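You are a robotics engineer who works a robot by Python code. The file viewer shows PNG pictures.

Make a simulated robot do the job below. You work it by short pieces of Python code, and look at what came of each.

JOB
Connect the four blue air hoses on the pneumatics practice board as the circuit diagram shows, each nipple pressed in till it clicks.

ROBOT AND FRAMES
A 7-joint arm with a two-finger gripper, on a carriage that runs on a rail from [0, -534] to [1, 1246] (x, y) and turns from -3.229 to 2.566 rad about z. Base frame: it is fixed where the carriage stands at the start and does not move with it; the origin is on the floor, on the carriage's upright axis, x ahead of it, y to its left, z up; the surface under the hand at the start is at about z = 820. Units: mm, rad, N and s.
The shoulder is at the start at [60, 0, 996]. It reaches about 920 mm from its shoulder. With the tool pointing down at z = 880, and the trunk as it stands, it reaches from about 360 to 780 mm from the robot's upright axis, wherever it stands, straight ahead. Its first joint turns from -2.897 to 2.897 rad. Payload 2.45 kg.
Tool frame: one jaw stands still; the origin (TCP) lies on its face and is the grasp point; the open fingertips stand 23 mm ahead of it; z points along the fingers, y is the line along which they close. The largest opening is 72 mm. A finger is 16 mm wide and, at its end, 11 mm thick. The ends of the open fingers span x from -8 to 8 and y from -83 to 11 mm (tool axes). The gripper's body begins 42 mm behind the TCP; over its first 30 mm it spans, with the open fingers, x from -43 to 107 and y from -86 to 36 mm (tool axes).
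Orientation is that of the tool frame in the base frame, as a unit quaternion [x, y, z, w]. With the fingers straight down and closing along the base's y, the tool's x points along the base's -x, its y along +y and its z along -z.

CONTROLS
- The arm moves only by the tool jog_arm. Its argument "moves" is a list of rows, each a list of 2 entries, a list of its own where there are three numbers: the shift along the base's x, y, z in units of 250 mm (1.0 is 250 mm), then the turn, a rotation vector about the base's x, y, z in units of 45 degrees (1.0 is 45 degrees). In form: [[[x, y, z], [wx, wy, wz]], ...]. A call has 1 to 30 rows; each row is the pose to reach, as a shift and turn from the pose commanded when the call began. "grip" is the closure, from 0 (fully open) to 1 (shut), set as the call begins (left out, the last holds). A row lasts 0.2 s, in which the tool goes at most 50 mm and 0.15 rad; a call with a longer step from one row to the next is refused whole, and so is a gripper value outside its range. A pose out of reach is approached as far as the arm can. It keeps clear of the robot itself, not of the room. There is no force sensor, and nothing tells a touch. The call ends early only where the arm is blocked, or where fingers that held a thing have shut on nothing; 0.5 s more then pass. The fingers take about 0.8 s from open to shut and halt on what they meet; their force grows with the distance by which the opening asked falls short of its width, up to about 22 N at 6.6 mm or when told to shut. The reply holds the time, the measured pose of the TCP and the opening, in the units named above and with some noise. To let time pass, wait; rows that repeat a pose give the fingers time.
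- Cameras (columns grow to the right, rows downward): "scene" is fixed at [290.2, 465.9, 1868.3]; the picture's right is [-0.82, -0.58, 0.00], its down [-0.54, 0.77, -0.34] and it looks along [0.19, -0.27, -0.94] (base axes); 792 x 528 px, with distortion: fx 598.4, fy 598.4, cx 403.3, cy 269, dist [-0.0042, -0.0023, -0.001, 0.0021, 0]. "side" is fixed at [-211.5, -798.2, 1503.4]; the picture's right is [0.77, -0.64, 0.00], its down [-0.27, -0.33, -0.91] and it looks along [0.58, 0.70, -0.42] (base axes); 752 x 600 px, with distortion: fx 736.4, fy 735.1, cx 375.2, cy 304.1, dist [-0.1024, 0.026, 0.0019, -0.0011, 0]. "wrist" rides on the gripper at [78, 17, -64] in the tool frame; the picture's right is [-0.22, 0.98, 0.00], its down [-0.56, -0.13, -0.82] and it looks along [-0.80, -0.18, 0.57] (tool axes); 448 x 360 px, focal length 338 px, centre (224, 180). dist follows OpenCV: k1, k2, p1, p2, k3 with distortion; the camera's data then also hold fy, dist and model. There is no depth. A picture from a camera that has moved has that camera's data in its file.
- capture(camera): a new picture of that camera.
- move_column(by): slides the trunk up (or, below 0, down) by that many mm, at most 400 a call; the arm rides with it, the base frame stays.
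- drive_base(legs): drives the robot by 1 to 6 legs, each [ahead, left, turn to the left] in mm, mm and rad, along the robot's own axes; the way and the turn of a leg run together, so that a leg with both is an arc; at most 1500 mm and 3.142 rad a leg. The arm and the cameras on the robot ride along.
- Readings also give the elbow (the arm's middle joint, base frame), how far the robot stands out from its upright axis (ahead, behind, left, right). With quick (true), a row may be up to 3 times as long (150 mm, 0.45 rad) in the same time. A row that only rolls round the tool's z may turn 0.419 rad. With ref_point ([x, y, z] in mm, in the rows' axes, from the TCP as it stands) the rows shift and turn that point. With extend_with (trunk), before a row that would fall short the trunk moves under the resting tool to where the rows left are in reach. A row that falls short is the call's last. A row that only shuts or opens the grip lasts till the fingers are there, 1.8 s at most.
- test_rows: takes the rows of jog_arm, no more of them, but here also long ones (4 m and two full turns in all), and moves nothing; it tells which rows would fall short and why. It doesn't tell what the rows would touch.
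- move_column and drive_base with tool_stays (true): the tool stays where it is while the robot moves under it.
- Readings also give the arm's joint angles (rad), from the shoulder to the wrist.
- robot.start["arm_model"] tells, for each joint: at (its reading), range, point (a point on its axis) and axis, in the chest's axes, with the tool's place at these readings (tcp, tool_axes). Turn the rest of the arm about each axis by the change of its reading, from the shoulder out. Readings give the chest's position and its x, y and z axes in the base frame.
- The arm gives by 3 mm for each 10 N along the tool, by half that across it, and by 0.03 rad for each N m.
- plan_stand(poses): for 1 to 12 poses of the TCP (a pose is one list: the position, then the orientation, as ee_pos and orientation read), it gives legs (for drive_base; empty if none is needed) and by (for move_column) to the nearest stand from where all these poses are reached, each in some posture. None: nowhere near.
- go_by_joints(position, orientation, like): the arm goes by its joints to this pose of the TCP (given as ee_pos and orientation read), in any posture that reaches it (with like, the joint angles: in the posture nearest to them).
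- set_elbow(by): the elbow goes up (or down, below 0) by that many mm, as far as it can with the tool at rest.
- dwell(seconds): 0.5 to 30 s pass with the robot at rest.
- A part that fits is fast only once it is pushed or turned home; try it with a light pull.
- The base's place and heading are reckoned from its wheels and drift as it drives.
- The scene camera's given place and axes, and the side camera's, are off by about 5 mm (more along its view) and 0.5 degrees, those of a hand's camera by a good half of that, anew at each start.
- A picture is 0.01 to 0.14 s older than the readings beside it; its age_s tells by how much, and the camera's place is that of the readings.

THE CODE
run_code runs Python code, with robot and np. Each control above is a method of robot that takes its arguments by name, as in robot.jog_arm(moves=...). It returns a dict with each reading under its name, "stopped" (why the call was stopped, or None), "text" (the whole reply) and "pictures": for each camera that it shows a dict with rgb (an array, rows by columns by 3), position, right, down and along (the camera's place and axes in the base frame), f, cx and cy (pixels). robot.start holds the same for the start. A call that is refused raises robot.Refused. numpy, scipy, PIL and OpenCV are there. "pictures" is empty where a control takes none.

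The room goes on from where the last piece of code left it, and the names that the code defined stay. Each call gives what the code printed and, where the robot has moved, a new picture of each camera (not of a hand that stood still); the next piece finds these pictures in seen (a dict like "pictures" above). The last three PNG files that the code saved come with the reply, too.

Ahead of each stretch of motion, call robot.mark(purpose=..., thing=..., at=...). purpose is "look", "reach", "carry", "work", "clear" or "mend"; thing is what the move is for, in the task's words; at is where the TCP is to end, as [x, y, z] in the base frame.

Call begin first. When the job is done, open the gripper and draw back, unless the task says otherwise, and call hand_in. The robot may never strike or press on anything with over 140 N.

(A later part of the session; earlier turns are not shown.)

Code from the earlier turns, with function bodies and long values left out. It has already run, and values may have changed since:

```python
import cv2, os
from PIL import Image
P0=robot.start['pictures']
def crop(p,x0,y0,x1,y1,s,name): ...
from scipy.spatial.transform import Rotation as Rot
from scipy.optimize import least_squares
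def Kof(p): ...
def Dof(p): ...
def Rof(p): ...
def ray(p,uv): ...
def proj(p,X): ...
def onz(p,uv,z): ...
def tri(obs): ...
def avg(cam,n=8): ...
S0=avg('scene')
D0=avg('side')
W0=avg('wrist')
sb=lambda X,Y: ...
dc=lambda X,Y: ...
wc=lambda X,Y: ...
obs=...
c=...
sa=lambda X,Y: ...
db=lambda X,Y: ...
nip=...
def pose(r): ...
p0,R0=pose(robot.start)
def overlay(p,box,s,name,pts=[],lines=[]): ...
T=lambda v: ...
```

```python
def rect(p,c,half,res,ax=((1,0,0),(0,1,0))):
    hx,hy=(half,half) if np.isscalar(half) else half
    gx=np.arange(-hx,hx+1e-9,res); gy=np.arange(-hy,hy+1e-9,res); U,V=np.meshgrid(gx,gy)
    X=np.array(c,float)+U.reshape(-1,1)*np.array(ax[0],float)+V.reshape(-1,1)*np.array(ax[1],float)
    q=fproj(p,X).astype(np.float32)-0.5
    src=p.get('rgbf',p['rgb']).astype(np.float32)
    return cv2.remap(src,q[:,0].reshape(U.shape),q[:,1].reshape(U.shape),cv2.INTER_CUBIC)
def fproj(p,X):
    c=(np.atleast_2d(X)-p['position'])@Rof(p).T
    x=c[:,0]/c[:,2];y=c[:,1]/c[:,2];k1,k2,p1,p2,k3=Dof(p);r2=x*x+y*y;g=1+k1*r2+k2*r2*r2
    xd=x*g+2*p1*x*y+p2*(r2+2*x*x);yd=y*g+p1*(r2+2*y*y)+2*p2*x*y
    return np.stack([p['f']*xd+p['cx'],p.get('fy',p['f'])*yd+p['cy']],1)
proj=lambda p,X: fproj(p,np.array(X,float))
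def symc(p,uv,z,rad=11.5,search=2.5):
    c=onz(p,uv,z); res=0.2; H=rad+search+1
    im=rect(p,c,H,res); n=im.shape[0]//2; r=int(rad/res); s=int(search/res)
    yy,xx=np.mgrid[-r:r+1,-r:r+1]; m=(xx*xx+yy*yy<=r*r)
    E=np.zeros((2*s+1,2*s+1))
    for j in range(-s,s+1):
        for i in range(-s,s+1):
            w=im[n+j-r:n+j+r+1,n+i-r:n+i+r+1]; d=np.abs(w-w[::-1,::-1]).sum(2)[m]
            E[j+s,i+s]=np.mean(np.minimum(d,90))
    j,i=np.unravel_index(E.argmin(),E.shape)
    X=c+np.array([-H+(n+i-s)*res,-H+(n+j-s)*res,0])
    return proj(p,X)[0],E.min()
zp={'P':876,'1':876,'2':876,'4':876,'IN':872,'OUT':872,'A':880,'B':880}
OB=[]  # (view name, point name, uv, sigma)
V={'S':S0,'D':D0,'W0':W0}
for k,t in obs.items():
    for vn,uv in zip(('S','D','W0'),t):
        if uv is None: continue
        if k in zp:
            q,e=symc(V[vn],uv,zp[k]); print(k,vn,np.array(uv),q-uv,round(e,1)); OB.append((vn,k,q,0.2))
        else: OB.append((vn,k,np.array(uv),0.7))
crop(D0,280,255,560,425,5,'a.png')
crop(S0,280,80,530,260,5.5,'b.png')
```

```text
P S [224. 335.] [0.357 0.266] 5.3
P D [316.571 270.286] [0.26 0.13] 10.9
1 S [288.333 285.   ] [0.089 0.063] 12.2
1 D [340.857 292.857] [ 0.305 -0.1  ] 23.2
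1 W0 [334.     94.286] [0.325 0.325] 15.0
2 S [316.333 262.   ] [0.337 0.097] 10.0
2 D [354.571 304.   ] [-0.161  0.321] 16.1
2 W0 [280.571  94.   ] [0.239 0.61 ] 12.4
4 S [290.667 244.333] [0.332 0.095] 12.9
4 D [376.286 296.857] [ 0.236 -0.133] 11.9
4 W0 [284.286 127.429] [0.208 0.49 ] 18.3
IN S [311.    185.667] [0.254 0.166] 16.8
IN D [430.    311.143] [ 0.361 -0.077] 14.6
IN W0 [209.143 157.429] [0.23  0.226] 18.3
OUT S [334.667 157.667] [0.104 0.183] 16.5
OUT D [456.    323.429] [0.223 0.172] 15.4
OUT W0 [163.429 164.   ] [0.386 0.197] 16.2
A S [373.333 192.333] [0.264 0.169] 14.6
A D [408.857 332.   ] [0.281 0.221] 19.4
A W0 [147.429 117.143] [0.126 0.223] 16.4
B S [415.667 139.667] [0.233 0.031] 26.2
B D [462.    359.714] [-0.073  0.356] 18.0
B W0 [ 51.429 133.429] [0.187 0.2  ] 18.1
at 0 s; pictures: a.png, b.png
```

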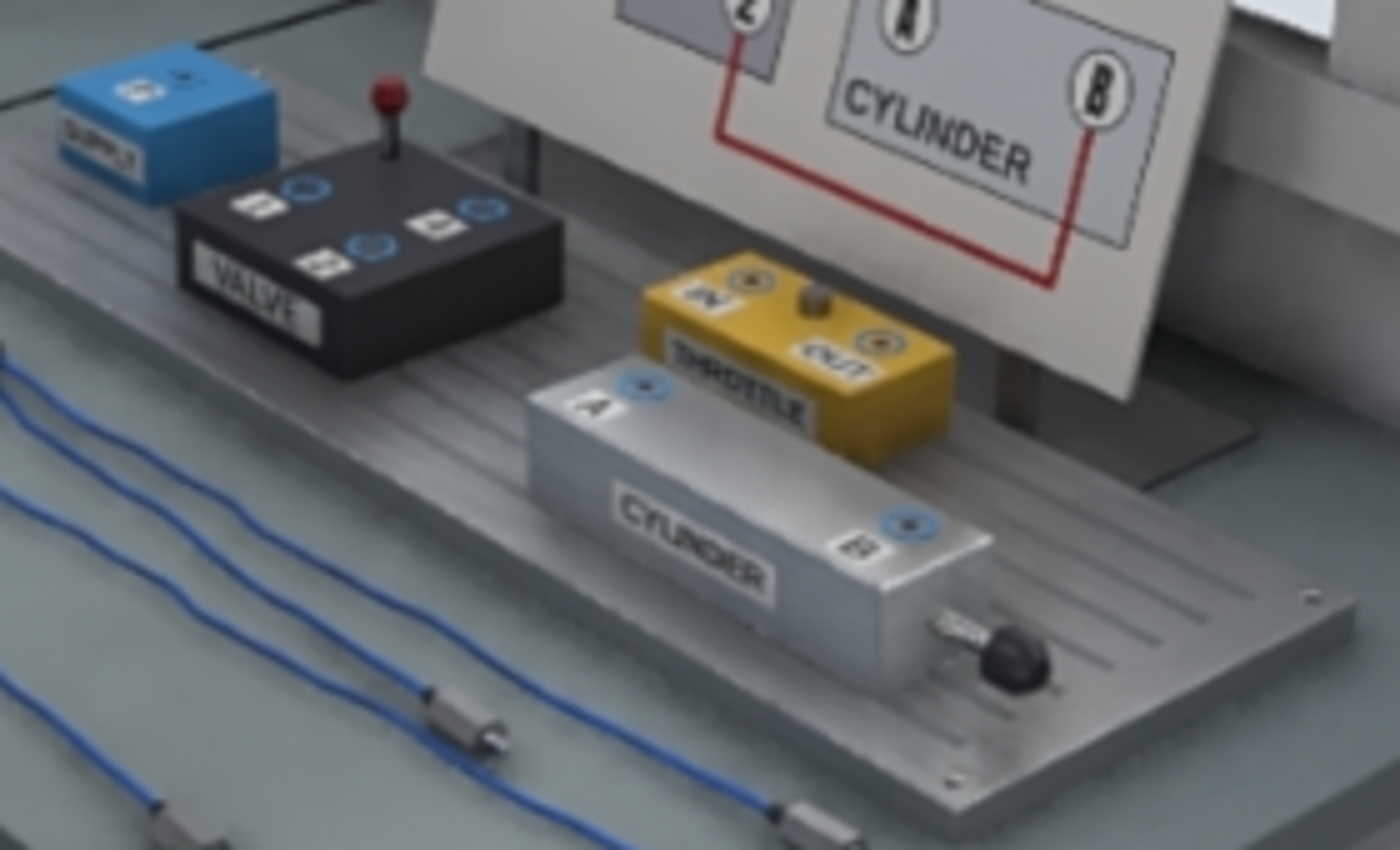

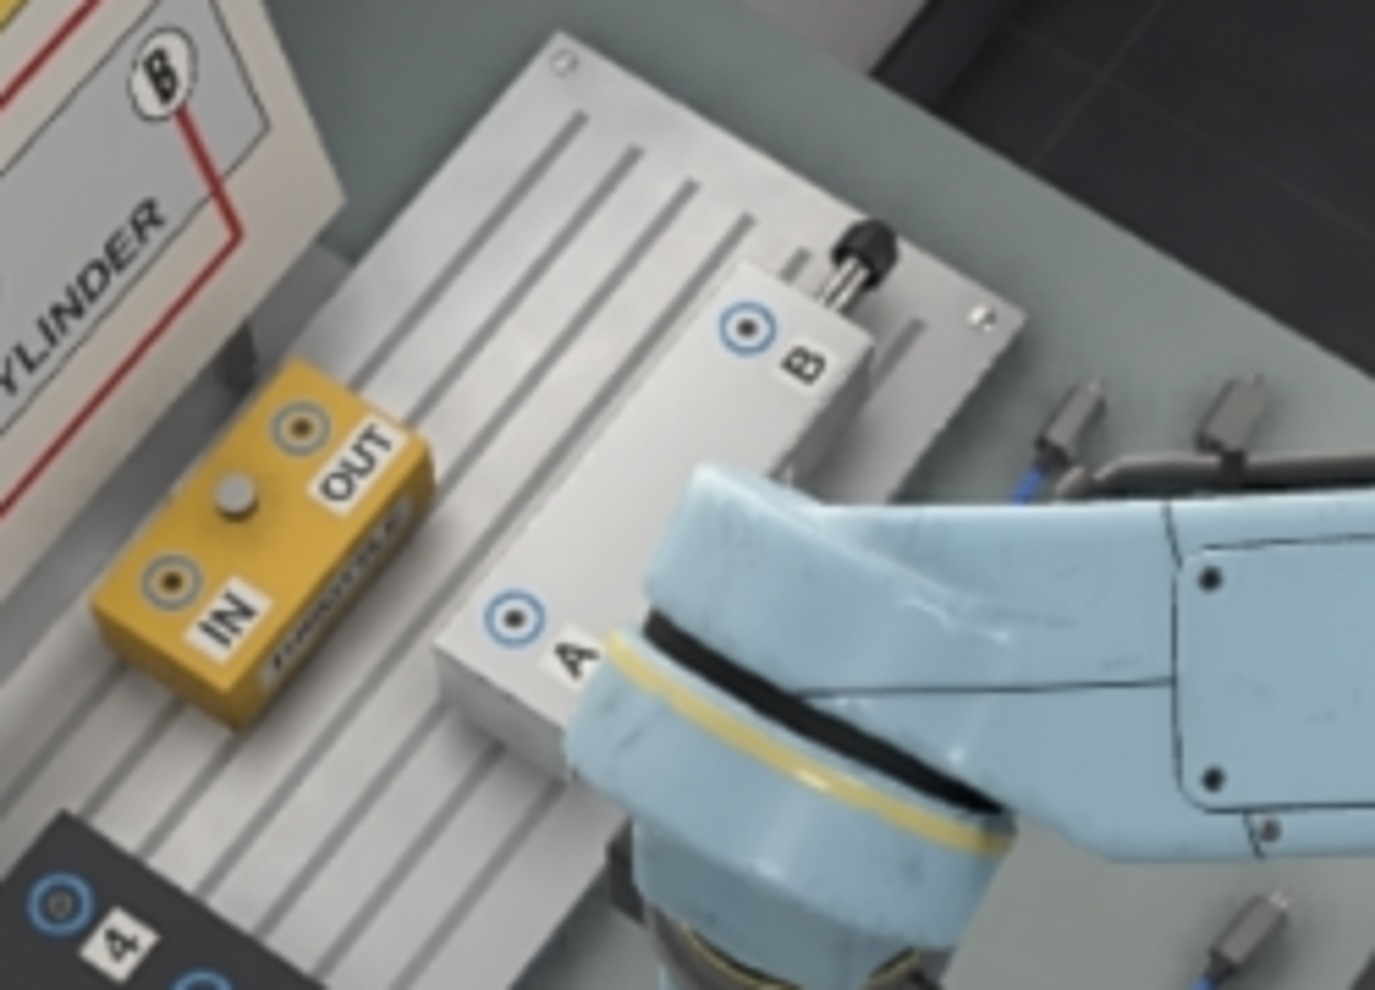

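```python
aa=lambda X,Y:(60+X/4,Y/4)
w3=lambda X,Y:(X/3,Y/3)
d5=lambda X,Y:(280+X/5,255+Y/5)
s5=lambda X,Y:(280+X/5.5,80+Y/5.5)
ex={'cP':(aa(487,912),(389,223),w3(1121,697)),'c1':(aa(634,752),(416,234.5),w3(924,714)),'cB':(s5(162,73),d5(1102,90),w3(454,735)),
'c2':(aa(744,705),(429.3,254.5),None),'cOUT':(aa(926,223),(512.5,228.5),None),'k1':(aa(801,784),d5(720,135),None),'k2':(s5(239,237),d5(1049,285),w3(457,593)),
'cylFL':(None,d5(528,397),w3(464,275)),'cylFR':(s5(873,342),d5(882,587),w3(54,347)),'cylBL':(s5(435,645),d5(636,353),w3(510,371)),'valFR':(sb(573,569),d5(344,298),w3(763,220)),'valFL':(sb(457,713),d5(175,203),w3(1080,158))}
for k,t in ex.items():
    for vn,uv in zip(('S','D','W0'),t):
        if uv is not None: OB.append((vn,k,np.array(uv)+.15,0.7))
for k,(a,b) in nip.items():
    OB.append(('S',k,np.array(a),1.0));OB.append(('D',k,np.array(b),1.0))
groups=[['1','2','4'],['IN','OUT'],['A','B','cylFL','cylFR','cylBL'],['s1','s2','s3'],list(nip.keys())]
gs=[0.05,0.05,0.1,0.2,0.7]
# nominal camera in tool
p0=np.array([415.2,229.9,1126.3]);R0=Rot.from_quat(robot.start['orientation']).as_matrix()
CT=R0.T@(P0['wrist']['position']-np.array(robot.start['ee_pos'])); RT=Rof(P0['wrist'])@R0
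print(CT,RT,W0['position'])
WT={'position':CT,'right':RT[0],'down':RT[1],'along':RT[2],'f':338.4,'cx':224.,'cy':180.}
V['WT']=WT
d7=lambda X,Y:(190+X/7,60+Y/7)
FIX=[('WT',[8,0.5,23],w3(668,285),2.5),('WT',[8,-72.7,23],w3(72,393),2.5),('WT',[-8,-72.7,23],w3(150,465),2.5),
('D',T([0,0,23]),d7(557,1126),1.0)]
def corr(p,x):
    q=dict(p);R=Rof(p);q['position']=p['position']+R.T@x[:3];R2=Rot.from_rotvec(x[3:6]).as_matrix()@R
    q['right'],q['down'],q['along']=R2; return q
CAL={}
PT={}
def bundle(verbose=True):
    names=sorted({o[1] for o in OB}); wv=sorted({o[0] for o in OB if o[0][0]=='W'})
    X0=[]
    for n in names:
        X0.append(PT[n] if n in PT else tri([(V[o[0]],o[2]) for o in OB if o[1]==n])[0])
    x0=np.r_[np.zeros(18+6*len(wv)),np.ravel(X0)]; nb=18+6*len(wv)
    byv={v:[o for o in OB if o[0]==v] for v in {o[0] for o in OB}}
    def cams(x):
        C={'S':corr(V['S'],x[0:6]),'D':corr(V['D'],x[6:12]),'WT':corr(WT,x[12:18])}
        for i,v in enumerate(wv): C[v]=corr(corr(V[v],x[18+6*i:24+6*i]),x[12:18])
        return C
    def res(x,show=False):
        C=cams(x);X=dict(zip(names,x[nb:].reshape(-1,3)));r=[]
        for v,os_ in byv.items():
            e=proj(C[v],[X[o[1]] for o in os_])-np.array([o[2] for o in os_]); s=np.array([o[3] for o in os_])[:,None]
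            r.append((e/s).ravel())
            if show: print(v,'rms',np.sqrt(np.mean((e/s)**2)).round(2),[(o[1],ee.round(1)) for o,ee in zip(os_,e) if np.abs(ee).max()>2*o[3]])
        for v,Xf,uv,s in FIX:
            e=proj(C[v],Xf)[0]-uv; r.append(e/s)
            if show: print('fix',v,e)
        for g,s in zip(groups,gs):
            z=np.array([X[n][2] for n in g if n in X]); r.append((z-z.mean())/s)
        sf=np.array([4,4,7,.006,.006,.006]); r+= [x[0:6]/sf,x[6:12]/sf,x[12:18]/(sf*.6)]
        for i in range(len(wv)): r.append(x[18+6*i:24+6*i]/np.array([.25,.25,.25,.0007,.0007,.0007]))
        return np.concatenate(r)
    sc=np.r_[np.tile([1,1,1,.002,.002,.002],3+len(wv)),np.ones(3*len(names))]
    so=least_squares(res,x0,x_scale=sc,loss='soft_l1',f_scale=2); x=so.x
    cov=np.linalg.inv(so.jac.T@so.jac); sd=np.sqrt(np.diag(cov))
    CAL.update(scene=x[0:6],side=x[6:12],wrist=x[12:18]); PT.update(zip(names,x[nb:].reshape(-1,3)))
    res(x,True); print(CAL,sd[12:18])
    for n,s in zip(names,sd[nb:].reshape(-1,3)):
        if verbose or n in zp or n[0]=='h' or n[0]=='s': print(n,PT[n],s)
bundle()
```

```text
[ 77.5    17.87  -64.936] [[-0.217  0.976 -0.004]
 [-0.559 -0.128 -0.819]
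 [-0.8   -0.176  0.573]] [ 337.6  247.8 1190.9]
S rms 0.85 [('valFR', array([0.1, 1.6])), ('valFL', array([0.2, 4.2]))]
D rms 0.43 []
W0 rms 0.41 []
fix WT [-1.238 -1.308]
fix WT [-0.599 -1.997]
fix WT [1.211 1.318]
fix D [ 0.654 -0.659]
{'scene': array([ 2.765, -0.816, -1.283,  0.007, -0.007,  0.001]), 'side': array([ 1.059,  0.148,  0.823,  0.002, -0.003, -0.001]), 'wrist': array([-1.443, -3.105,  0.025, -0.   , -0.   , -0.001])} [0.728 0.673 1.288 0.003 0.003 0.002]
1 [627.879 316.496 876.393] [1.866 1.345 1.957]
2 [613.844 254.61  876.394] [1.768 1.191 1.956]
4 [671.647 254.624 876.392] [2.037 1.272 1.957]
A [610.576  88.169 880.156] [1.688 1.286 1.852]
B [610.248 -47.467 880.164] [1.741 1.722 1.853]
IN [715.537 140.787 872.03 ] [2.165 1.35  2.014]
OUT [715.451  68.944 872.029] [2.162 1.487 2.014]
P [660.878 449.08  875.811] [2.174 1.757 2.154]
c1 [791.161 267.835 981.02 ] [2.781 1.552 2.025]
c2 [783.141 217.323 952.516] [2.757 1.721 2.372]
cB [788.825  30.61  969.341] [2.656 1.822 2.01 ]
cOUT [ 812.187   29.703 1052.798] [2.749 1.999 2.008]
cP [792.078 356.241 981.916] [2.835 1.709 2.032]
cylBL [627.015 111.623 880.146] [1.921 1.44  1.855]
cylFL [574.249 112.279 880.139] [1.719 1.396 1.854]
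cylFR [572.859 -68.826 880.134] [1.778 1.955 1.854]
h1L [399.536 500.374 827.779] [2.015 2.455 2.314]
h1R [353.16   21.255 827.678] [1.801 2.114 2.286]
h2L [433.749 336.609 827.815] [1.958 2.087 2.306]
h2R [ 465.03  -144.321  827.902] [2.109 2.493 2.288]
h3L [489.627 499.029 827.851] [2.202 2.456 2.317]
h4L [494.893 370.613 827.844] [2.132 2.166 2.31 ]
h4R [ 510.499 -108.208  827.792] [2.172 2.397 2.288]
k1 [768.677 216.918 894.178] [2.76  1.748 2.581]
k2 [767.871  31.51  894.727] [2.646 1.83  2.308]
knob [714.807 105.136 879.505] [2.436 1.594 2.35 ]
red [674.864 320.223 905.163] [2.377 1.535 2.273]
s1 [ 743.094 -122.921  836.147] [2.654 2.348 2.281]
s2 [ 556.867 -121.98   836.124] [2.003 2.227 2.28 ]
s3 [557.628 511.948 836.117] [2.128 2.26  2.284]
signBL [761.833 404.164 865.254] [2.914 1.963 2.625]
signBR [762.038 -16.495 864.782] [2.656 1.984 2.408]
signTL [ 840.541  403.92  1153.103] [3.12  1.906 2.161]
valFL [577.836 340.392 875.158] [2.007 1.576 2.491]
valFR [579.871 227.99  873.639] [1.913 1.296 2.333]
at 0 s; pictures: none, as the robot has not moved
```

```python
def cal(p,cam): return corr(p,CAL[cam])
def topview(p,c,half,res,name=None,grid=20,marks=[]):
    # picture: up = +x, left = +y
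    im=np.clip(rect(p,c,half,res,ax=((0,-1,0),(-1,0,0))),0,255).astype(np.uint8).copy()
    hy,hx=(half,half) if np.isscalar(half) else half
    f=lambda x,y:(int(round((c[1]+hy-y)/res)),int(round((c[0]+hx-x)/res)))
    if grid:
        xs=np.arange(np.ceil((c[0]-hx)/grid)*grid,c[0]+hx,grid); ys=np.arange(np.ceil((c[1]-hy)/grid)*grid,c[1]+hy,grid)
        for x in xs:
            cv2.putText(im,'%d'%x,(2,f(x,0)[1]+4),0,0.4,(255,255,0),1)
            for y in ys: cv2.circle(im,f(x,y),1,(255,255,0),-1)
        for y in ys: cv2.putText(im,'%d'%y,(f(0,y)[0]-12,12),0,0.4,(255,255,0),1)
    for m in marks: cv2.drawMarker(im,f(m[0],m[1]),(255,0,0),cv2.MARKER_CROSS,12,1)
    if name: Image.fromarray(im).save(name)
    return im
Sc=cal(S0,'scene');Dc=cal(D0,'side')
a=topview(Sc,[440,180,827.5],(380,130),0.5,grid=40);b=topview(Dc,[440,180,827.5],(380,130),0.5,grid=40)
Image.fromarray(np.vstack([a,b])).save('a.png')
for nm,(t,bk) in {'h2R':(db(1238,548),db(1062,455)),'h4R':(db(1272,382),db(1107,293)),'h3R':(db(686,196),db(554,106)),'h1R':(db(245,388),db(124,286))}.items():
    t=onz(Dc,t,827.5);bk=onz(Dc,bk,827.5);d=t-bk;print(nm,t,bk,np.linalg.norm(d),np.degrees(np.arctan2(d[1],d[0])))
ALPHA=np.radians(55)
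Z=np.array([0,0,1.])
def hv(deg): return np.array([np.cos(np.radians(deg)),np.sin(np.radians(deg)),0])
def Rpick(deg,a=ALPHA):
    s=hv(deg);z=np.sin(a)*s-np.cos(a)*Z;x=np.cos(a)*s+np.sin(a)*Z;return np.c_[x,np.cross(z,x),z]
def Rins(deg,a=ALPHA):
    u=hv(deg);z=np.cos(a)*u-np.sin(a)*Z;x=-np.sin(a)*u-np.cos(a)*Z;return np.c_[x,np.cross(z,x),z]
from scipy.spatial.transform import Slerp
from scipy.ndimage import gaussian_filter1d
CMD={'p':np.array([415.2,230.,1126.3]),'R':np.diag([-1.,1,-1])}
G=np.array([0,-7.,23.])
def plan(wps,g=G,vmax=42,wmax=0.135,smooth=0.9,nmin=1):
    # wps: list of (position of tool point g, R); corners rounded, speed eased
    P=[CMD['p']+CMD['R']@g]+[np.array(w[0],float) for w in wps]; Rs=Rot.from_matrix([CMD['R']]+[w[1] for w in wps])
    t=[0]
    for i in range(len(P)-1): t.append(t[-1]+max(np.linalg.norm(P[i+1]-P[i])/vmax,(Rs[i+1]*Rs[i].inv()).magnitude()/wmax,1e-3))
    tt=np.linspace(0,t[-1],1500); Q=Slerp(t,Rs)(np.clip(tt,0,t[-1])).as_quat()
    for i in range(1,len(Q)):
        if Q[i]@Q[i-1]<0: Q[i]*=-1
    Y=np.c_[np.stack([np.interp(tt,t,np.array(P)[:,k]) for k in range(3)],1),Q]
    if len(wps)>1 and smooth:
        E=np.r_[2*Y[0]-Y[:0:-1],Y,2*Y[-1]-Y[-2::-1]]; Y=gaussian_filter1d(E,min(smooth/(tt[1]-tt[0]),350),axis=0)[len(Y)-1:2*len(Y)-1]
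    RR=Rot.from_quat(Y[:,3:]); PP=Y[:,:3]-RR.apply(g)
    s=np.r_[0,np.cumsum(np.maximum(np.linalg.norm(np.diff(PP,axis=0),axis=1)/vmax,(RR[1:]*RR[:-1].inv()).magnitude()/wmax)+1e-9)]
    for n in range(nmin,200):
        w=np.ones(n)
        if n>=3: w[0]=0.55;w[-1]=0.5
        if w.sum()>=s[-1]: break
    idx=np.minimum(np.searchsorted(s,np.cumsum(w)/w.sum()*s[-1]),len(s)-1); idx[-1]=len(s)-1
    return [(PP[i],RR[int(i)].as_matrix()) for i in idx]
def rows(path): return [[((p-CMD['p'])/250).tolist(),(Rot.from_matrix(R@CMD['R'].T).as_rotvec()/(np.pi/4)).tolist()] for p,R in path]
LAST={}
def run(path,grip=None):
    for i in range(0,len(path),30):
        seg=path[i:i+30]; kw={} if grip is None else {'grip':float(grip)}
        r=robot.jog_arm(moves=rows(seg),**kw); LAST['r']=r
        p,R=pose(r)
        if r['stopped']:
            print('STOPPED',r['text']); CMD['p'],CMD['R']=p,R; return r
        CMD['p'],CMD['R']=seg[-1]
    print('t',r['time_s'],'n',len(path),'tcp',p,'err',p-CMD['p'],'rot err',Rot.from_matrix(R@CMD['R'].T).as_rotvec(),'G',p+R@G,'w',r['grip_width'],'q',r['joint angles'],'elbow',r['elbow'])
    return r
path=plan([([465,-146,870],Rpick(-88))])
print(len(path)); print(robot.test_rows(moves=rows(path))['text'])
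```

```text
h2R [ 467.172 -164.181  827.5  ] [ 462.414 -120.336  827.5  ] 44.10302779738132 -83.80646976432939
h4R [ 511.625 -129.268  827.5  ] [508.45  -85.112 827.5  ] 44.27003247323695 -85.88718584616029
h3R [466.043  -2.148 827.5  ] [467.162  43.103 827.5  ] 45.26441530906448 -91.41657806684059
h1R [353.428   0.532 827.5  ] [355.957  45.618 827.5  ] 45.15775203979196 -93.21055719320901
15
every row is in reach
at 0 s; pictures: scene, wrist, side, a.png
```

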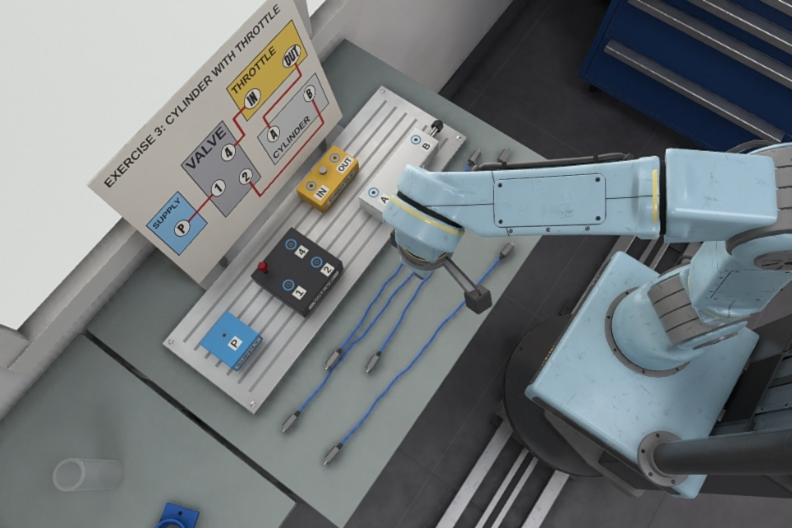

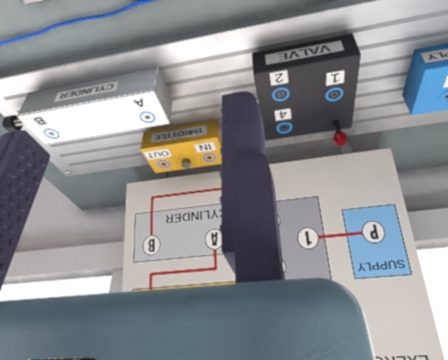

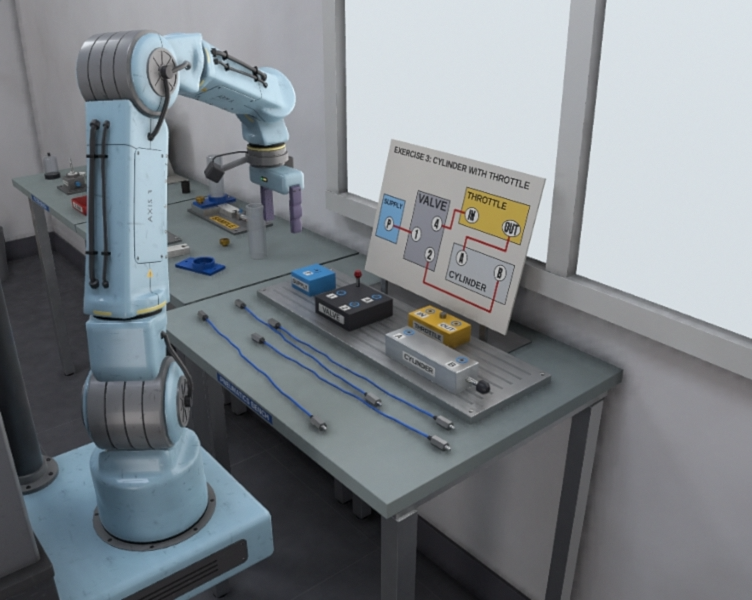

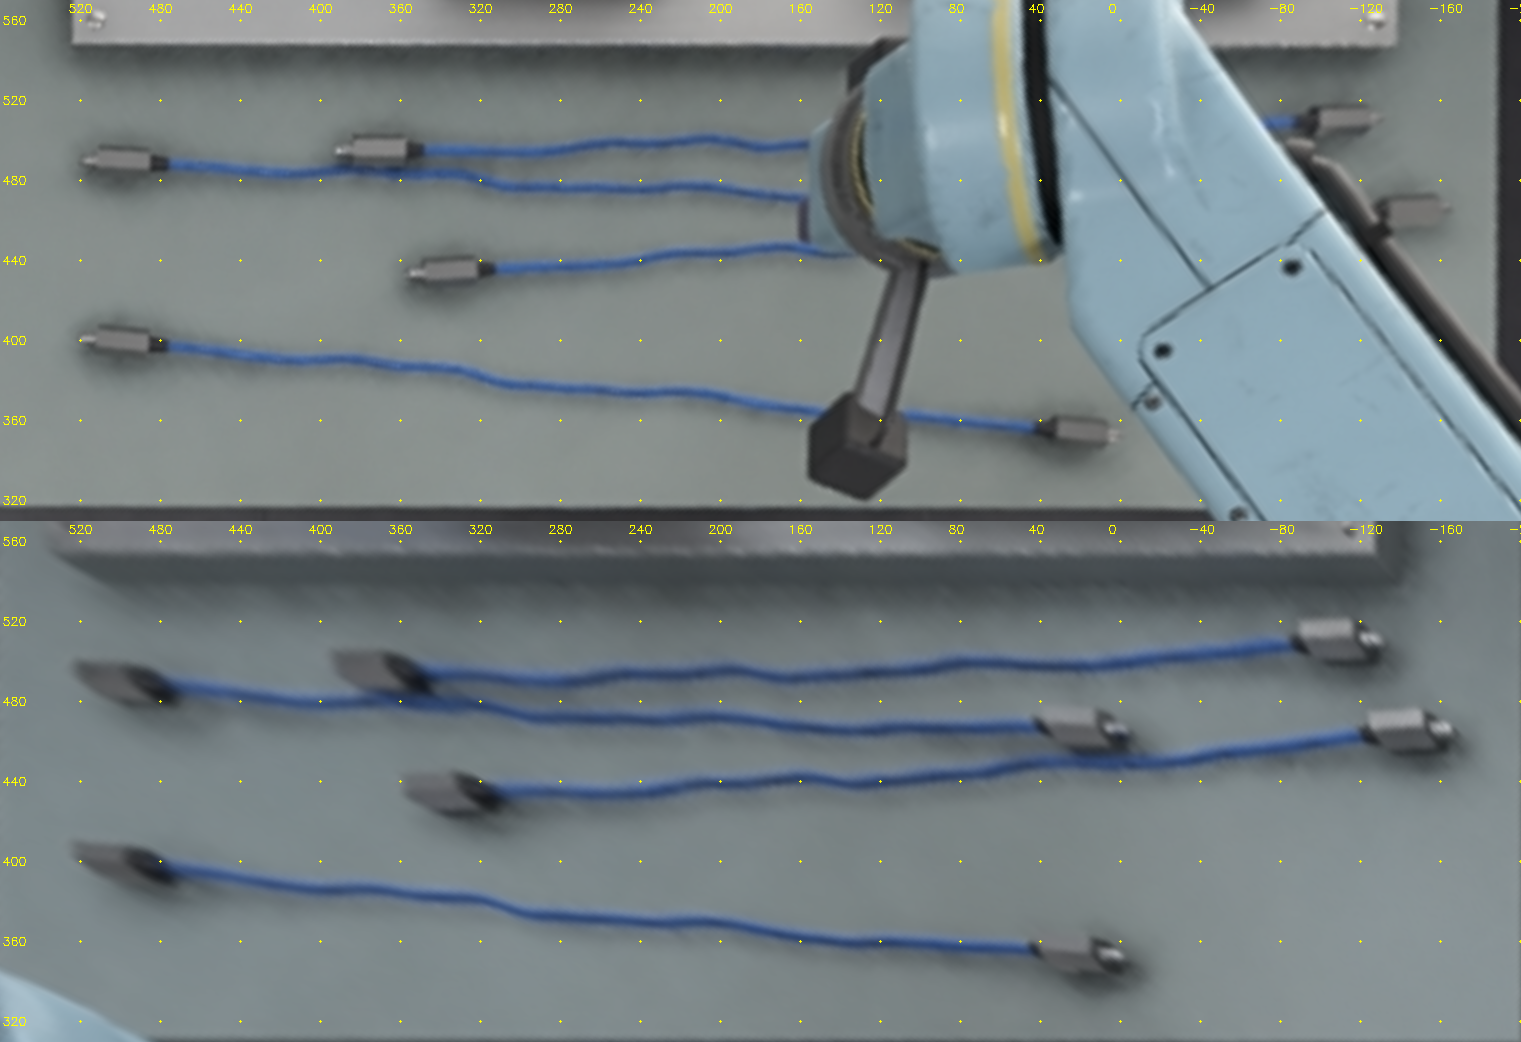

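```python
def go(wps,purpose,thing,grip=None,**kw):
    path=plan(wps,**kw)
    if len(path)>4:
        t=robot.test_rows(moves=rows(path[:30]))['text']
        if 'every row is in reach' not in t: print('NOT RUN',t); return None
    robot.mark(purpose=purpose,thing=thing,at=[round(float(v),1) for v in path[-1][0]])
    return run(path,grip)
r=go([([465,-145,872],Rpick(-85))],'reach','nipple of the hose for throttle IN',grip=0.61)
W1=avg('wrist');V['W1']=W1
crop(W1,0,0,448,360,3,'a.png')
```

```text
t 3.5 n 15 tcp [ 456.6 -127.3  885.8] err [ 0.215 -0.459  0.608] rot err [0.007 0.002 0.001] G [ 465.215 -145.352  872.461] w 28.0 q [-0.579, 0.766, -0.67, 2.271, -1.389, 0.627, -0.583] elbow [327.2, 145.3, 1267.9]
at 4 s; pictures: scene, wrist, side, a.png
```

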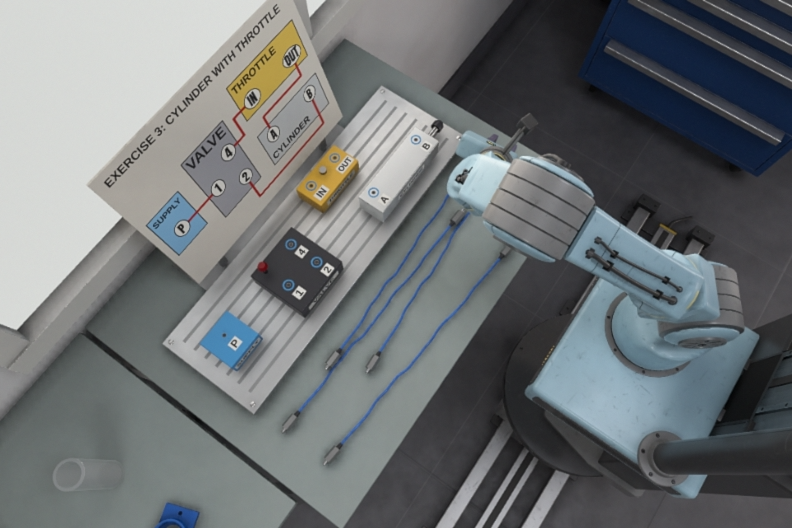

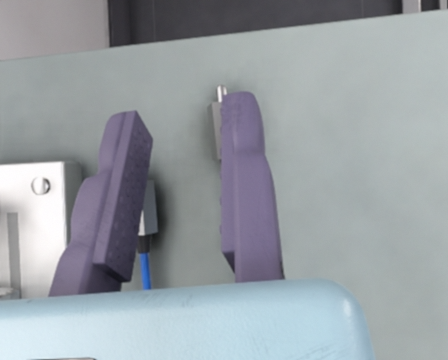

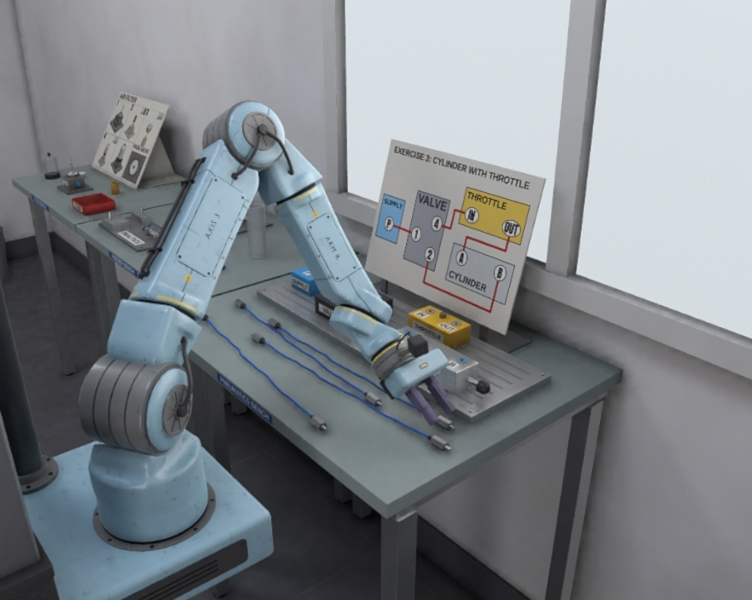

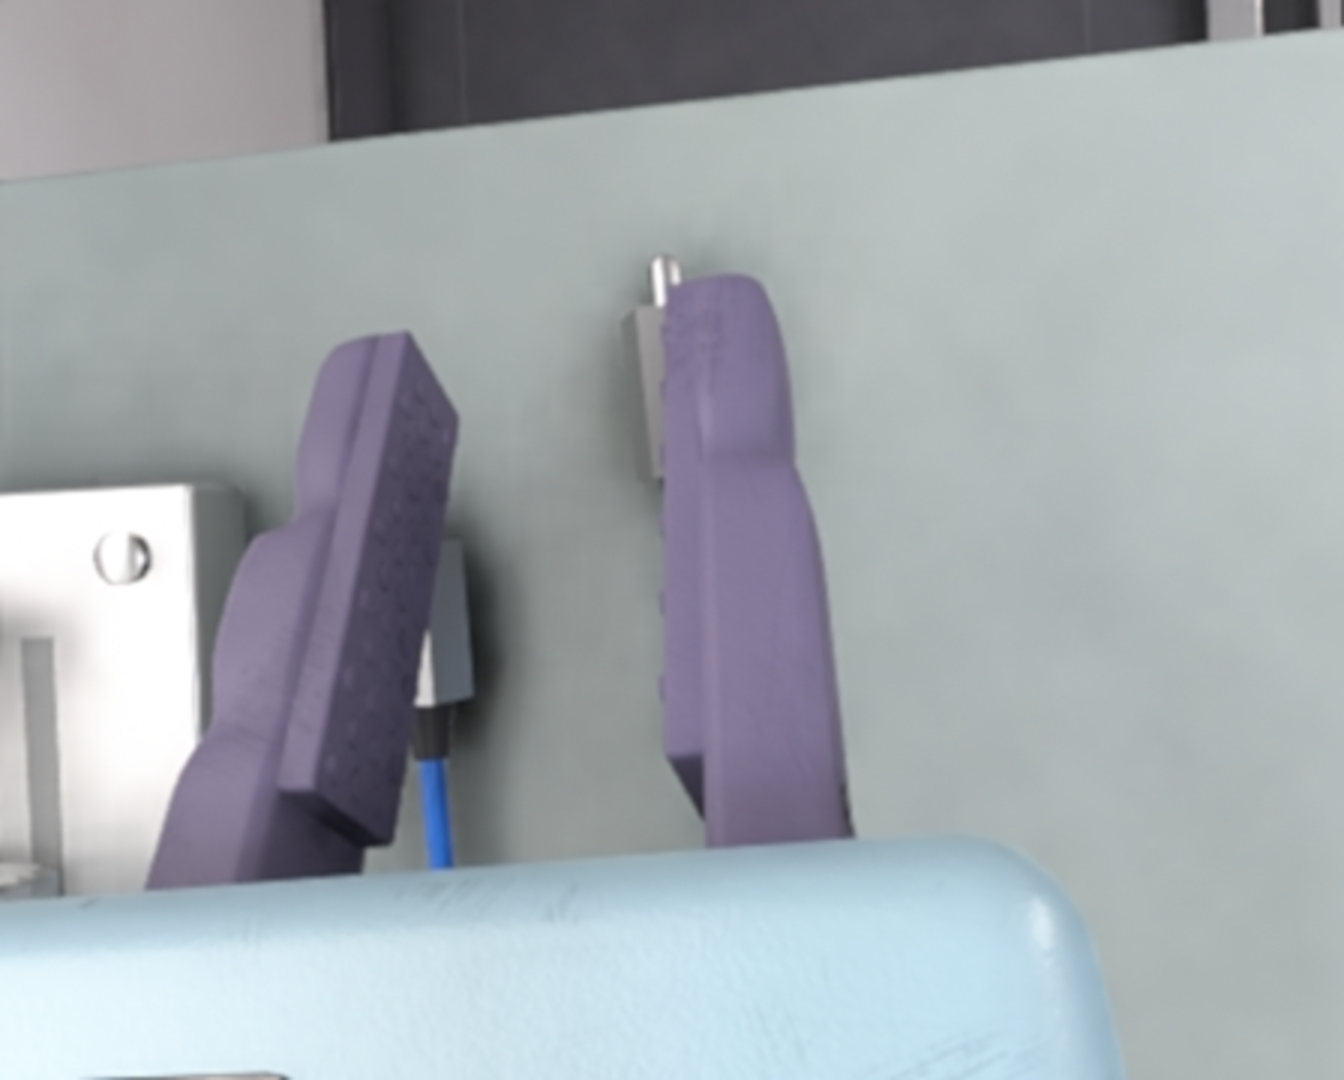

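```python
print(r['text'])
p1,R1=pose(r)
print('cam in tool',R1.T@(W1['position']-p1),Rof(W1)@R1)
pad=[((1,-28.,1),w3(410,331)),((-1,-28.,1),w3(459,415)),((1,-28.,-1),w3(316,791)),((-1,-28.,-1),w3(391,843)),((1,0,-1),w3(666,755)),((1,0,1),w3(670,287)),((1,-72.1,1),w3(72,393)),((-1,-72.1,1),w3(150,465))]
def rs(x):
    c=corr(WT,x[:6]);w,z1,z0,e=x[6:]
    X=[[a*w,y+(e if y==0 else -e),z1 if b>0 else z0] for (a,y,b),_ in pad]
    return np.r_[(proj(c,X)-np.array([u for _,u in pad])).ravel()/0.5,x[:6]/np.array([2.4,2.4,4,.0036,.0036,.0036]),(w-8)/.3,(z1-23)/.4]
so=least_squares(rs,np.r_[np.zeros(6),8,23,-23,.5],x_scale=[1,1,1,.002,.002,.002,1,1,1,1]);print(so.x,so.fun,np.sqrt(np.diag(np.linalg.inv(so.jac.T@so.jac))))
def nipmodel(c,s,up,AF=14,L=28,sl=8,sr=2.4,roll=0):
    s=np.array(s,float);s/=np.linalg.norm(s);e1=np.cross(up,s);e1/=np.linalg.norm(e1);e2=np.cross(s,e1);c=np.array(c,float)
    ring=lambda t,r,n:[c+s*t+r*(np.cos(a+roll)*e1+np.sin(a+roll)*e2) for a in np.linspace(0,2*np.pi,n+1)]
    r=AF/np.sqrt(3);A=ring(L/2,r,6);B=ring(-L/2,r,6);C=ring(L/2,sr,12);D=ring(L/2+sl,sr,12)
    return [A,B,D]+[[a,b] for a,b in zip(A[:6],B[:6])]+[[C[0],D[0]],[C[6],D[6]]]
def fingers(p,R,w): return [[p+R@np.array([x,y,z]) for x,z in[(-8,-23),(-8,23),(8,23),(8,-23),(-8,-23)]] for y in (0,-w)]
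D1=avg('side');S1=avg('scene')
ln=nipmodel(PT['h2R'],hv(-85),Z)+nipmodel(PT['h4R'],hv(-86),Z)
overlay(cal(W1,'wrist'),(0,60,300,300),4.5,'a.png',pts=[PT['s2']],lines=ln)
overlay(cal(D1,'side'),(370,330,490,460),9,'b.png',lines=fingers(p1,R1,28))
```

```text
time_s: 3.5
ee_pos: [456.6, -127.3, 885.8]
orientation: [0.656, -0.6, 0.338, 0.31]
grip_width: 28.0
joint angles: [-0.579, 0.766, -0.67, 2.271, -1.389, 0.627, -0.583]
elbow: [327.2, 145.3, 1267.9]
joints allow a turn about the tool's z of: [6.283, -2.443]
trunk travel left (down, up): [-479.0, 111.0]
robot x, y, heading: [-1.5, 0.9, -0.004]
stands out: [533.0, 228.0, 1456.0, 744.0]
chest position: [0.1, -0.6, 997.1]
chest axes: [[1.0, 0.0, -0.0001], [0.0, 1.0, 0.0], [0.0001, 0.0, 1.0]]
cam in tool [ 76.891  16.163 -64.568] [[-0.217  0.976 -0.   ]
 [-0.559 -0.124 -0.82 ]
 [-0.8   -0.178  0.573]]
[ -0.706  -3.059  -0.928   0.      0.003   0.      7.281  22.936 -31.335   1.093] [-0.157  0.682  0.112  0.546 -0.617 -1.609  0.576  0.829  1.125  0.774 -1.534 -0.36   0.885 -1.032 -0.792  0.174 -0.294 -1.275 -0.232  0.13   0.743  0.067
 -2.396 -0.161] [0.242 0.506 0.682 0.003 0.003 0.002 0.096 0.396 0.492 0.107]
at 4 s; pictures: a.png, b.png
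```

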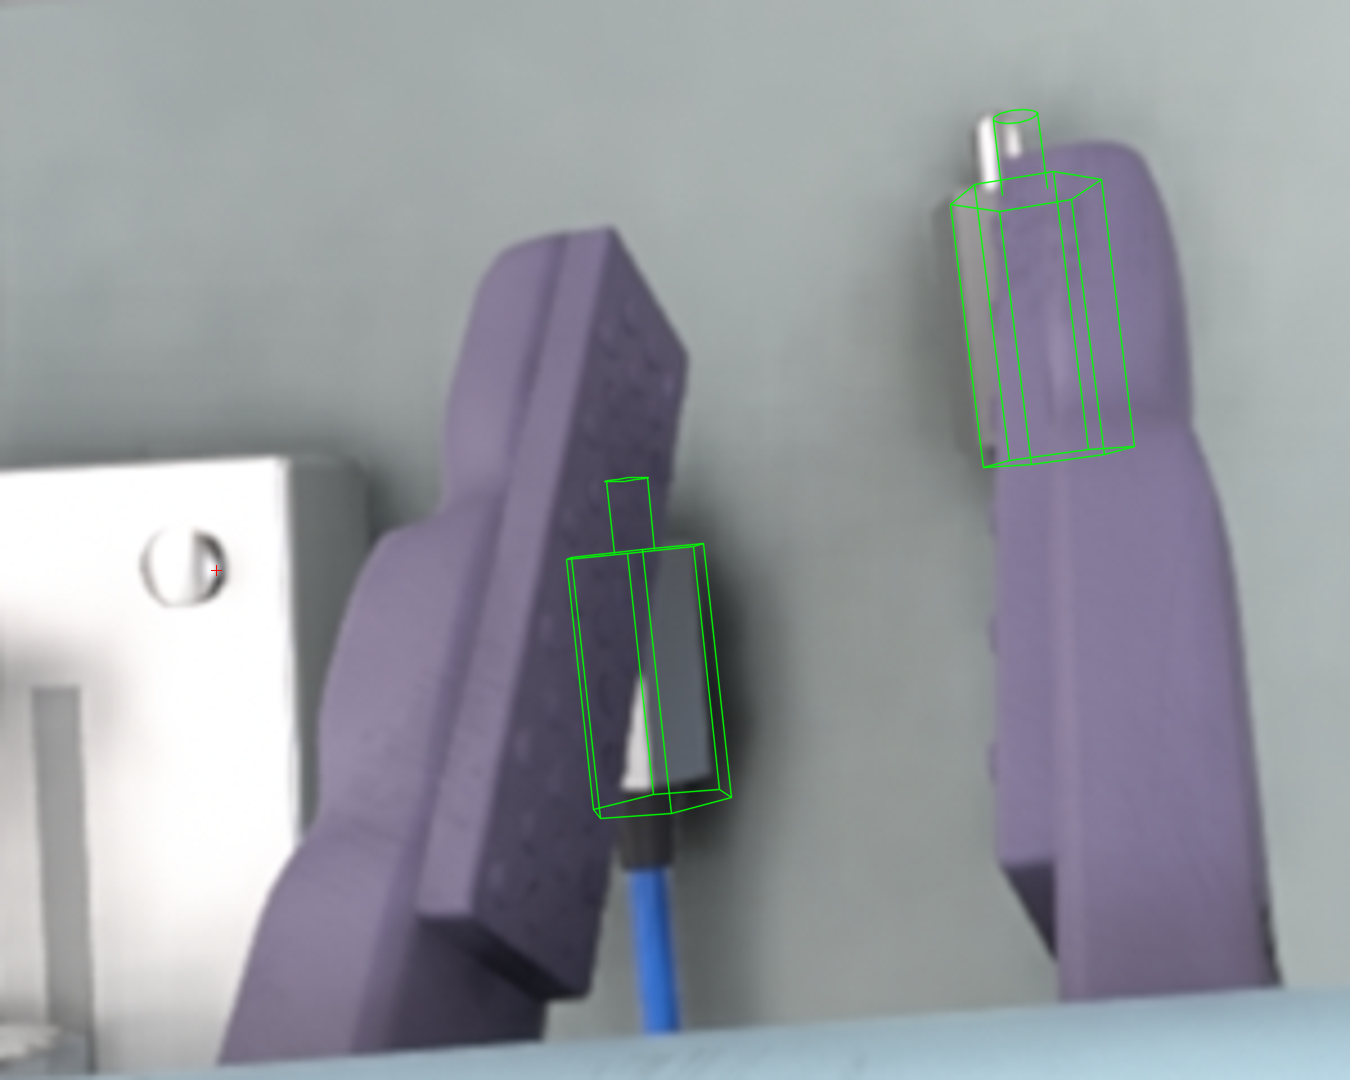

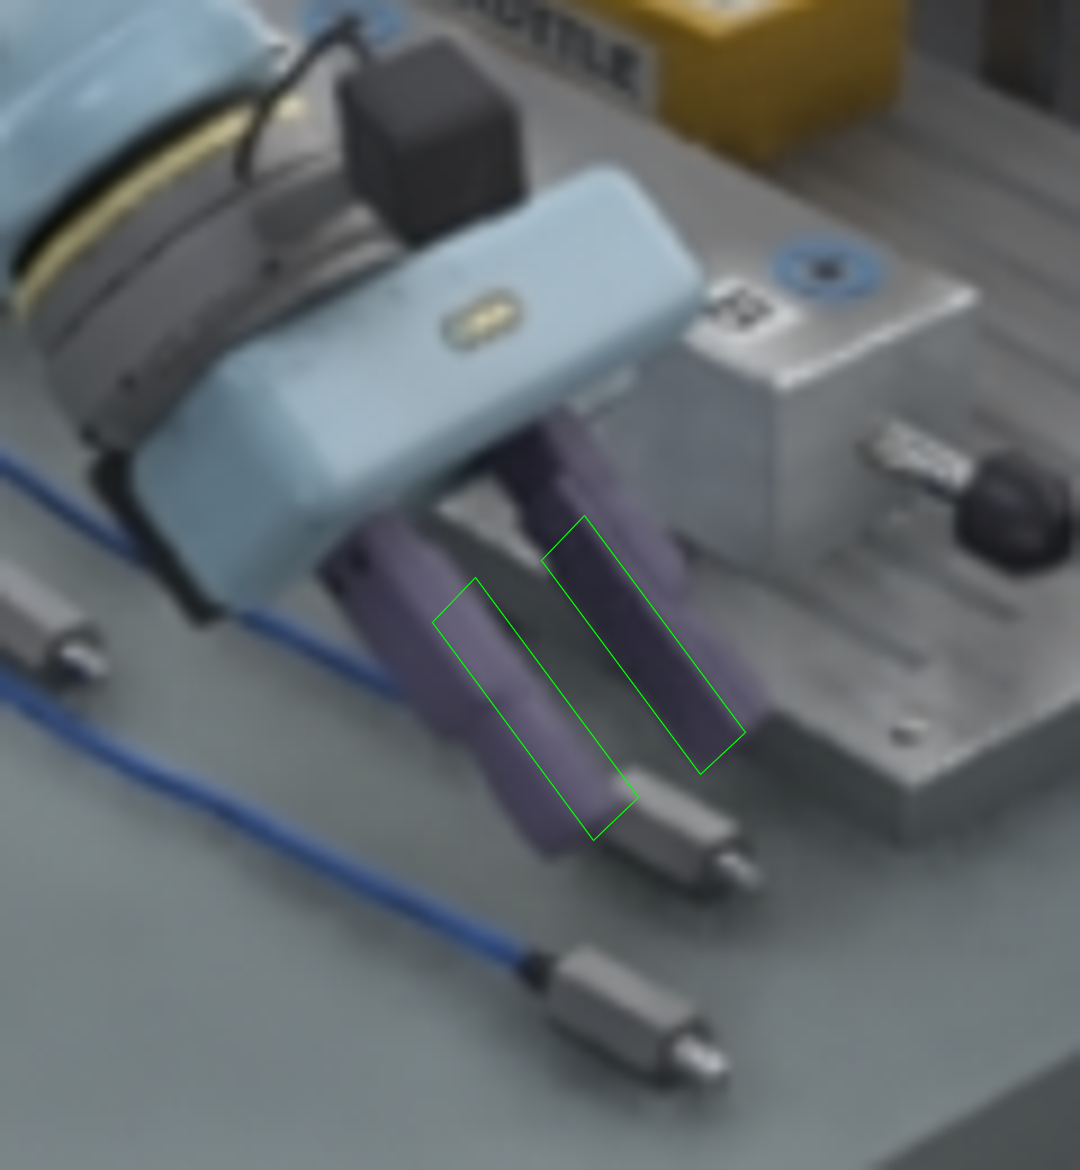

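```python
CT=np.array([77.6,17.3,-64.4]); al=np.array([-0.8,-0.1783,0.573]);al/=np.linalg.norm(al);ri=np.array([-0.2175,0.976,0]);ri-=al*(al@ri);ri/=np.linalg.norm(ri);RT=np.array([ri,np.cross(al,ri),al])
WT.update(position=CT,right=RT[0],down=RT[1],along=RT[2])
def toolpose(W):
    R=Rof(W).T@RT; return W['position']-R@CT,R
print(toolpose(W0),toolpose(W1)[0])
so=least_squares(rs,np.r_[np.zeros(6),8,23,-23,.5],x_scale=[1,1,1,.002,.002,.002,1,1,1,1]);print(so.x)
w,z1,z0,e=so.x[6:]
p1,R1=toolpose(W1)
FIX[:]=[('WT',[a*w,y+(e if y==0 else -e),z1 if b>0 else z0],u,2.5) for (a,y,b),u in pad]+[FIX[-1],('D',p1+R1@[-7.3,-29,23],(370+703/9,330+768/9),0.7)]
OB.append(('W1','s2',np.array([184/4.5,60+567/4.5]),0.7))
bundle(False)
W1c=cal(W1,'wrist')
for z in (826,827,828): print(z,onz(W1c,(999/4.5,60+113/4.5),z))
topview(W1c,[480,-130,827.3],(50,60),0.1,'a.png',grid=10)
```

```text
(array([ 415.225,  230.653, 1126.489]), array([[-1.   , -0.   ,  0.   ],
       [-0.   ,  1.   ,  0.002],
       [-0.   ,  0.002, -1.   ]])) [ 457.633 -126.597  885.306]
[ -0.041  -2.786  -1.035   0.001   0.001  -0.002   7.277  22.943 -31.203   1.079]
S rms 0.85 [('valFR', array([0.1, 1.6])), ('valFL', array([0.2, 4.2]))]
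D rms 0.46 []
W1 rms 0.22 []
W0 rms 0.41 []
fix WT [-0.219 -0.494]
fix WT [-0.041 -0.306]
fix WT [-0.922 -0.677]
fix WT [-0.154  0.642]
fix WT [1.054 0.7  ]
fix WT [-0.23  -0.922]
fix WT [-0.672 -1.457]
fix WT [-1.313 -0.618]
fix D [ 0.732 -0.276]
fix D [-0.138  0.348]
{'scene': array([ 2.492, -0.165, -4.07 ,  0.006, -0.006,  0.001]), 'side': array([ 1.848,  0.805, -1.333,  0.001, -0.002,  0.   ]), 'wrist': array([-0.388, -2.733, -0.393,  0.001, -0.001, -0.001])} [0.415 0.381 0.828 0.002 0.002 0.002]
1 [629.211 317.95  876.487] [1.215 1.132 1.114]
2 [615.183 255.882 876.487] [1.108 0.964 1.113]
4 [673.192 255.952 876.487] [1.265 1.045 1.113]
A [612.066  88.98  880.224] [0.947 0.76  0.988]
B [611.849 -47.027 880.233] [0.952 0.799 0.989]
IN [717.263 141.845 872.238] [1.251 0.956 1.136]
OUT [717.239  69.808 872.238] [1.214 0.917 1.135]
P [662.181 450.893 875.942] [1.531 1.474 1.39 ]
h1L [400.155 502.054 827.464] [1.894 2.157 1.528]
h1R [354.076  21.584 827.355] [1.545 1.761 1.489]
h2L [434.617 337.886 827.504] [1.775 1.954 1.515]
h2R [ 466.428 -144.269  827.599] [1.717 1.703 1.486]
h3L [490.512 500.821 827.545] [1.993 2.177 1.53 ]
h4L [495.912 372.06  827.539] [1.893 2.019 1.52 ]
h4R [ 512.009 -108.005  827.495] [1.741 1.686 1.484]
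s1 [ 745.104 -122.516  836.401] [1.791 1.371 1.418]
s2 [ 559.234 -121.722  836.387] [1.044 0.486 1.417]
s3 [558.553 513.754 836.371] [1.796 1.934 1.426]
signBL [763.433 405.963 865.528] [2.173 1.752 1.965]
signBR [764.023 -15.81  865.05 ] [1.777 1.303 1.689]
signTL [ 841.981  405.789 1154.258] [2.249 1.702 1.923]
826 [ 467.781 -166.63   826.   ]
827 [ 467.609 -166.361  827.   ]
828 [ 467.436 -166.092  828.   ]
at 4 s; pictures: a.png
```

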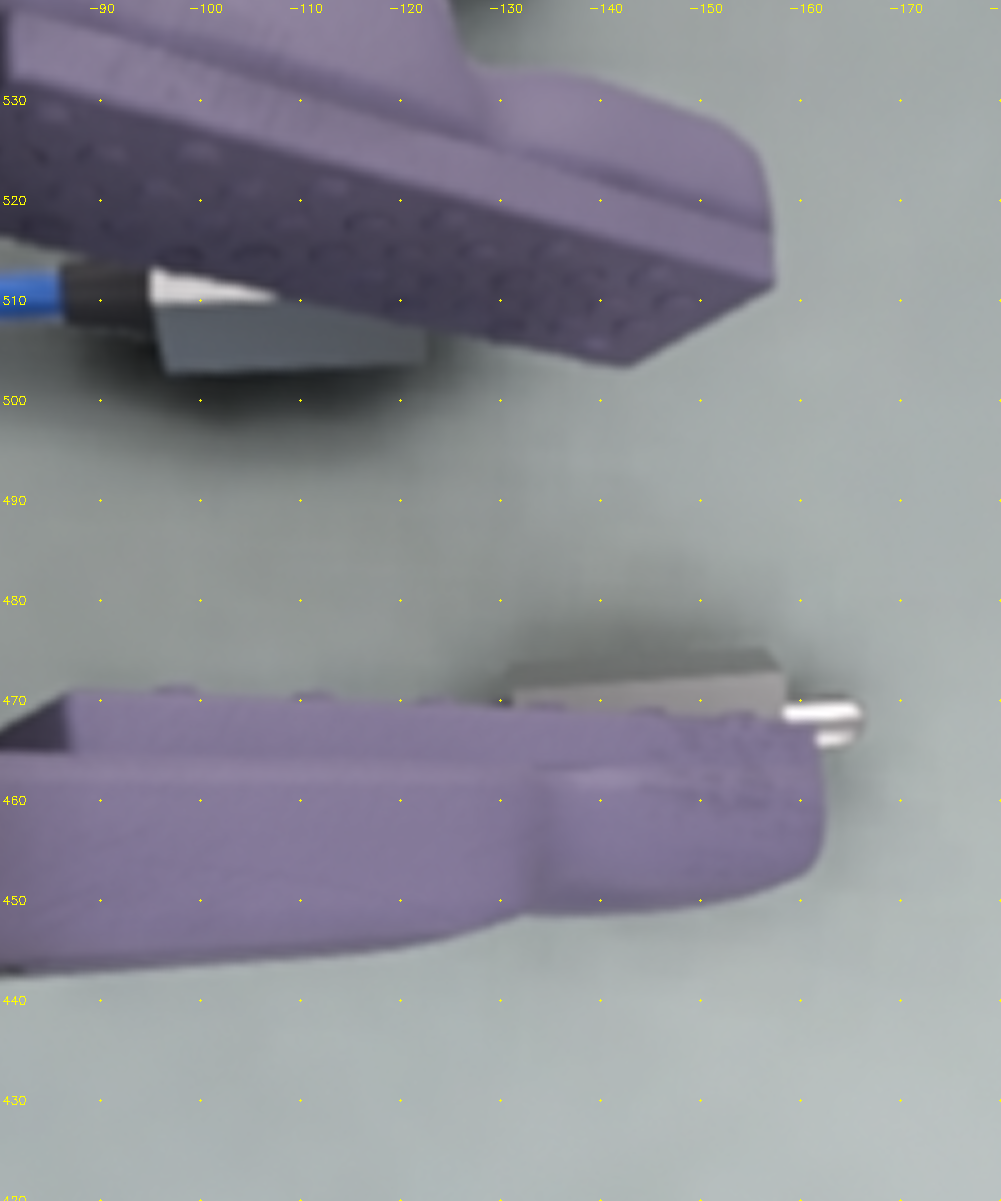

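```python
print(r['pictures']['wrist']['position'],W1['position'],seen['wrist']['position'])
GP=np.array([0,-9.,23.])
c=np.array([466.3,-144.2,827.6]);hd=-86.7
r=go([(c+2*hv(hd)+[-0.7,0,0],Rpick(hd))],'reach','nipple of the hose for throttle IN',g=GP,vmax=20)
W2=avg('wrist');V['W2']=W2;p2,R2=toolpose(W2);print(p2,p2-CMD['p'],p2+R2@GP)
NM=lambda c,s,up=Z,**k:nipmodel(c,s,up,L=26,sl=9,sr=2.5,**k)
overlay(cal(W2,'wrist'),(100,30,300,290),4.5,'a.png',lines=NM(c-[0,0,.3],hv(hd)))
crop(W2,100,30,300,290,4.5,'b.png')
D2=avg('side');overlay(cal(D2,'side'),(350,350,490,470),9,'c.png')
```

```text
Traceback (most recent call last):
  File "code11", line 2, in <module>
    print(r['pictures']['wrist']['position'],W1['position'],seen['wrist']['position'])
          ~~~~~~~~~~~~~^^^^^^^^^
KeyError: 'wrist'
at 4 s; pictures: none, as the robot has not moved
```

```python
print(W1['position'],seen['wrist']['position'])
GP=np.array([0,-9.,23.])
c=np.array([466.3,-144.2,827.6]);hd=-86.7
r=go([(c+2*hv(hd)+[-0.7,0,0],Rpick(hd))],'reach','nipple of the hose for throttle IN',g=GP,vmax=20)
W2=avg('wrist');V['W2']=W2;p2,R2=toolpose(W2);print(p2,p2-CMD['p'],p2+R2@GP)
NM=lambda c,s,up=Z,**k:nipmodel(c,s,up,L=26,sl=9,sr=2.5,**k)
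overlay(cal(W2,'wrist'),(100,30,300,290),4.5,'a.png',lines=NM(c-[0,0,.3],hv(hd)))
crop(W2,0,0,448,360,3,'b.png')
D2=avg('side');overlay(cal(D2,'side'),(350,350,490,470),9,'c.png')
```

```text
[ 439.9 -120.7  985.9] [ 439.9 -120.7  985.9]
t 4.8 n 4 tcp [ 454.  -127.1  841.3] err [-1.646  0.806  0.508] rot err [-0.    -0.003  0.001] G [ 462.134 -145.498  828.134] w 28.0 q [-0.56, 0.892, -0.641, 2.251, -1.408, 0.579, -0.435] elbow [358.3, 156.9, 1229.9]
[ 455.974 -128.581  840.557] [ 0.329 -0.676 -0.235] [ 466.092 -146.876  827.407]
at 5 s; pictures: scene, wrist, side, a.png, b.png, c.png
```

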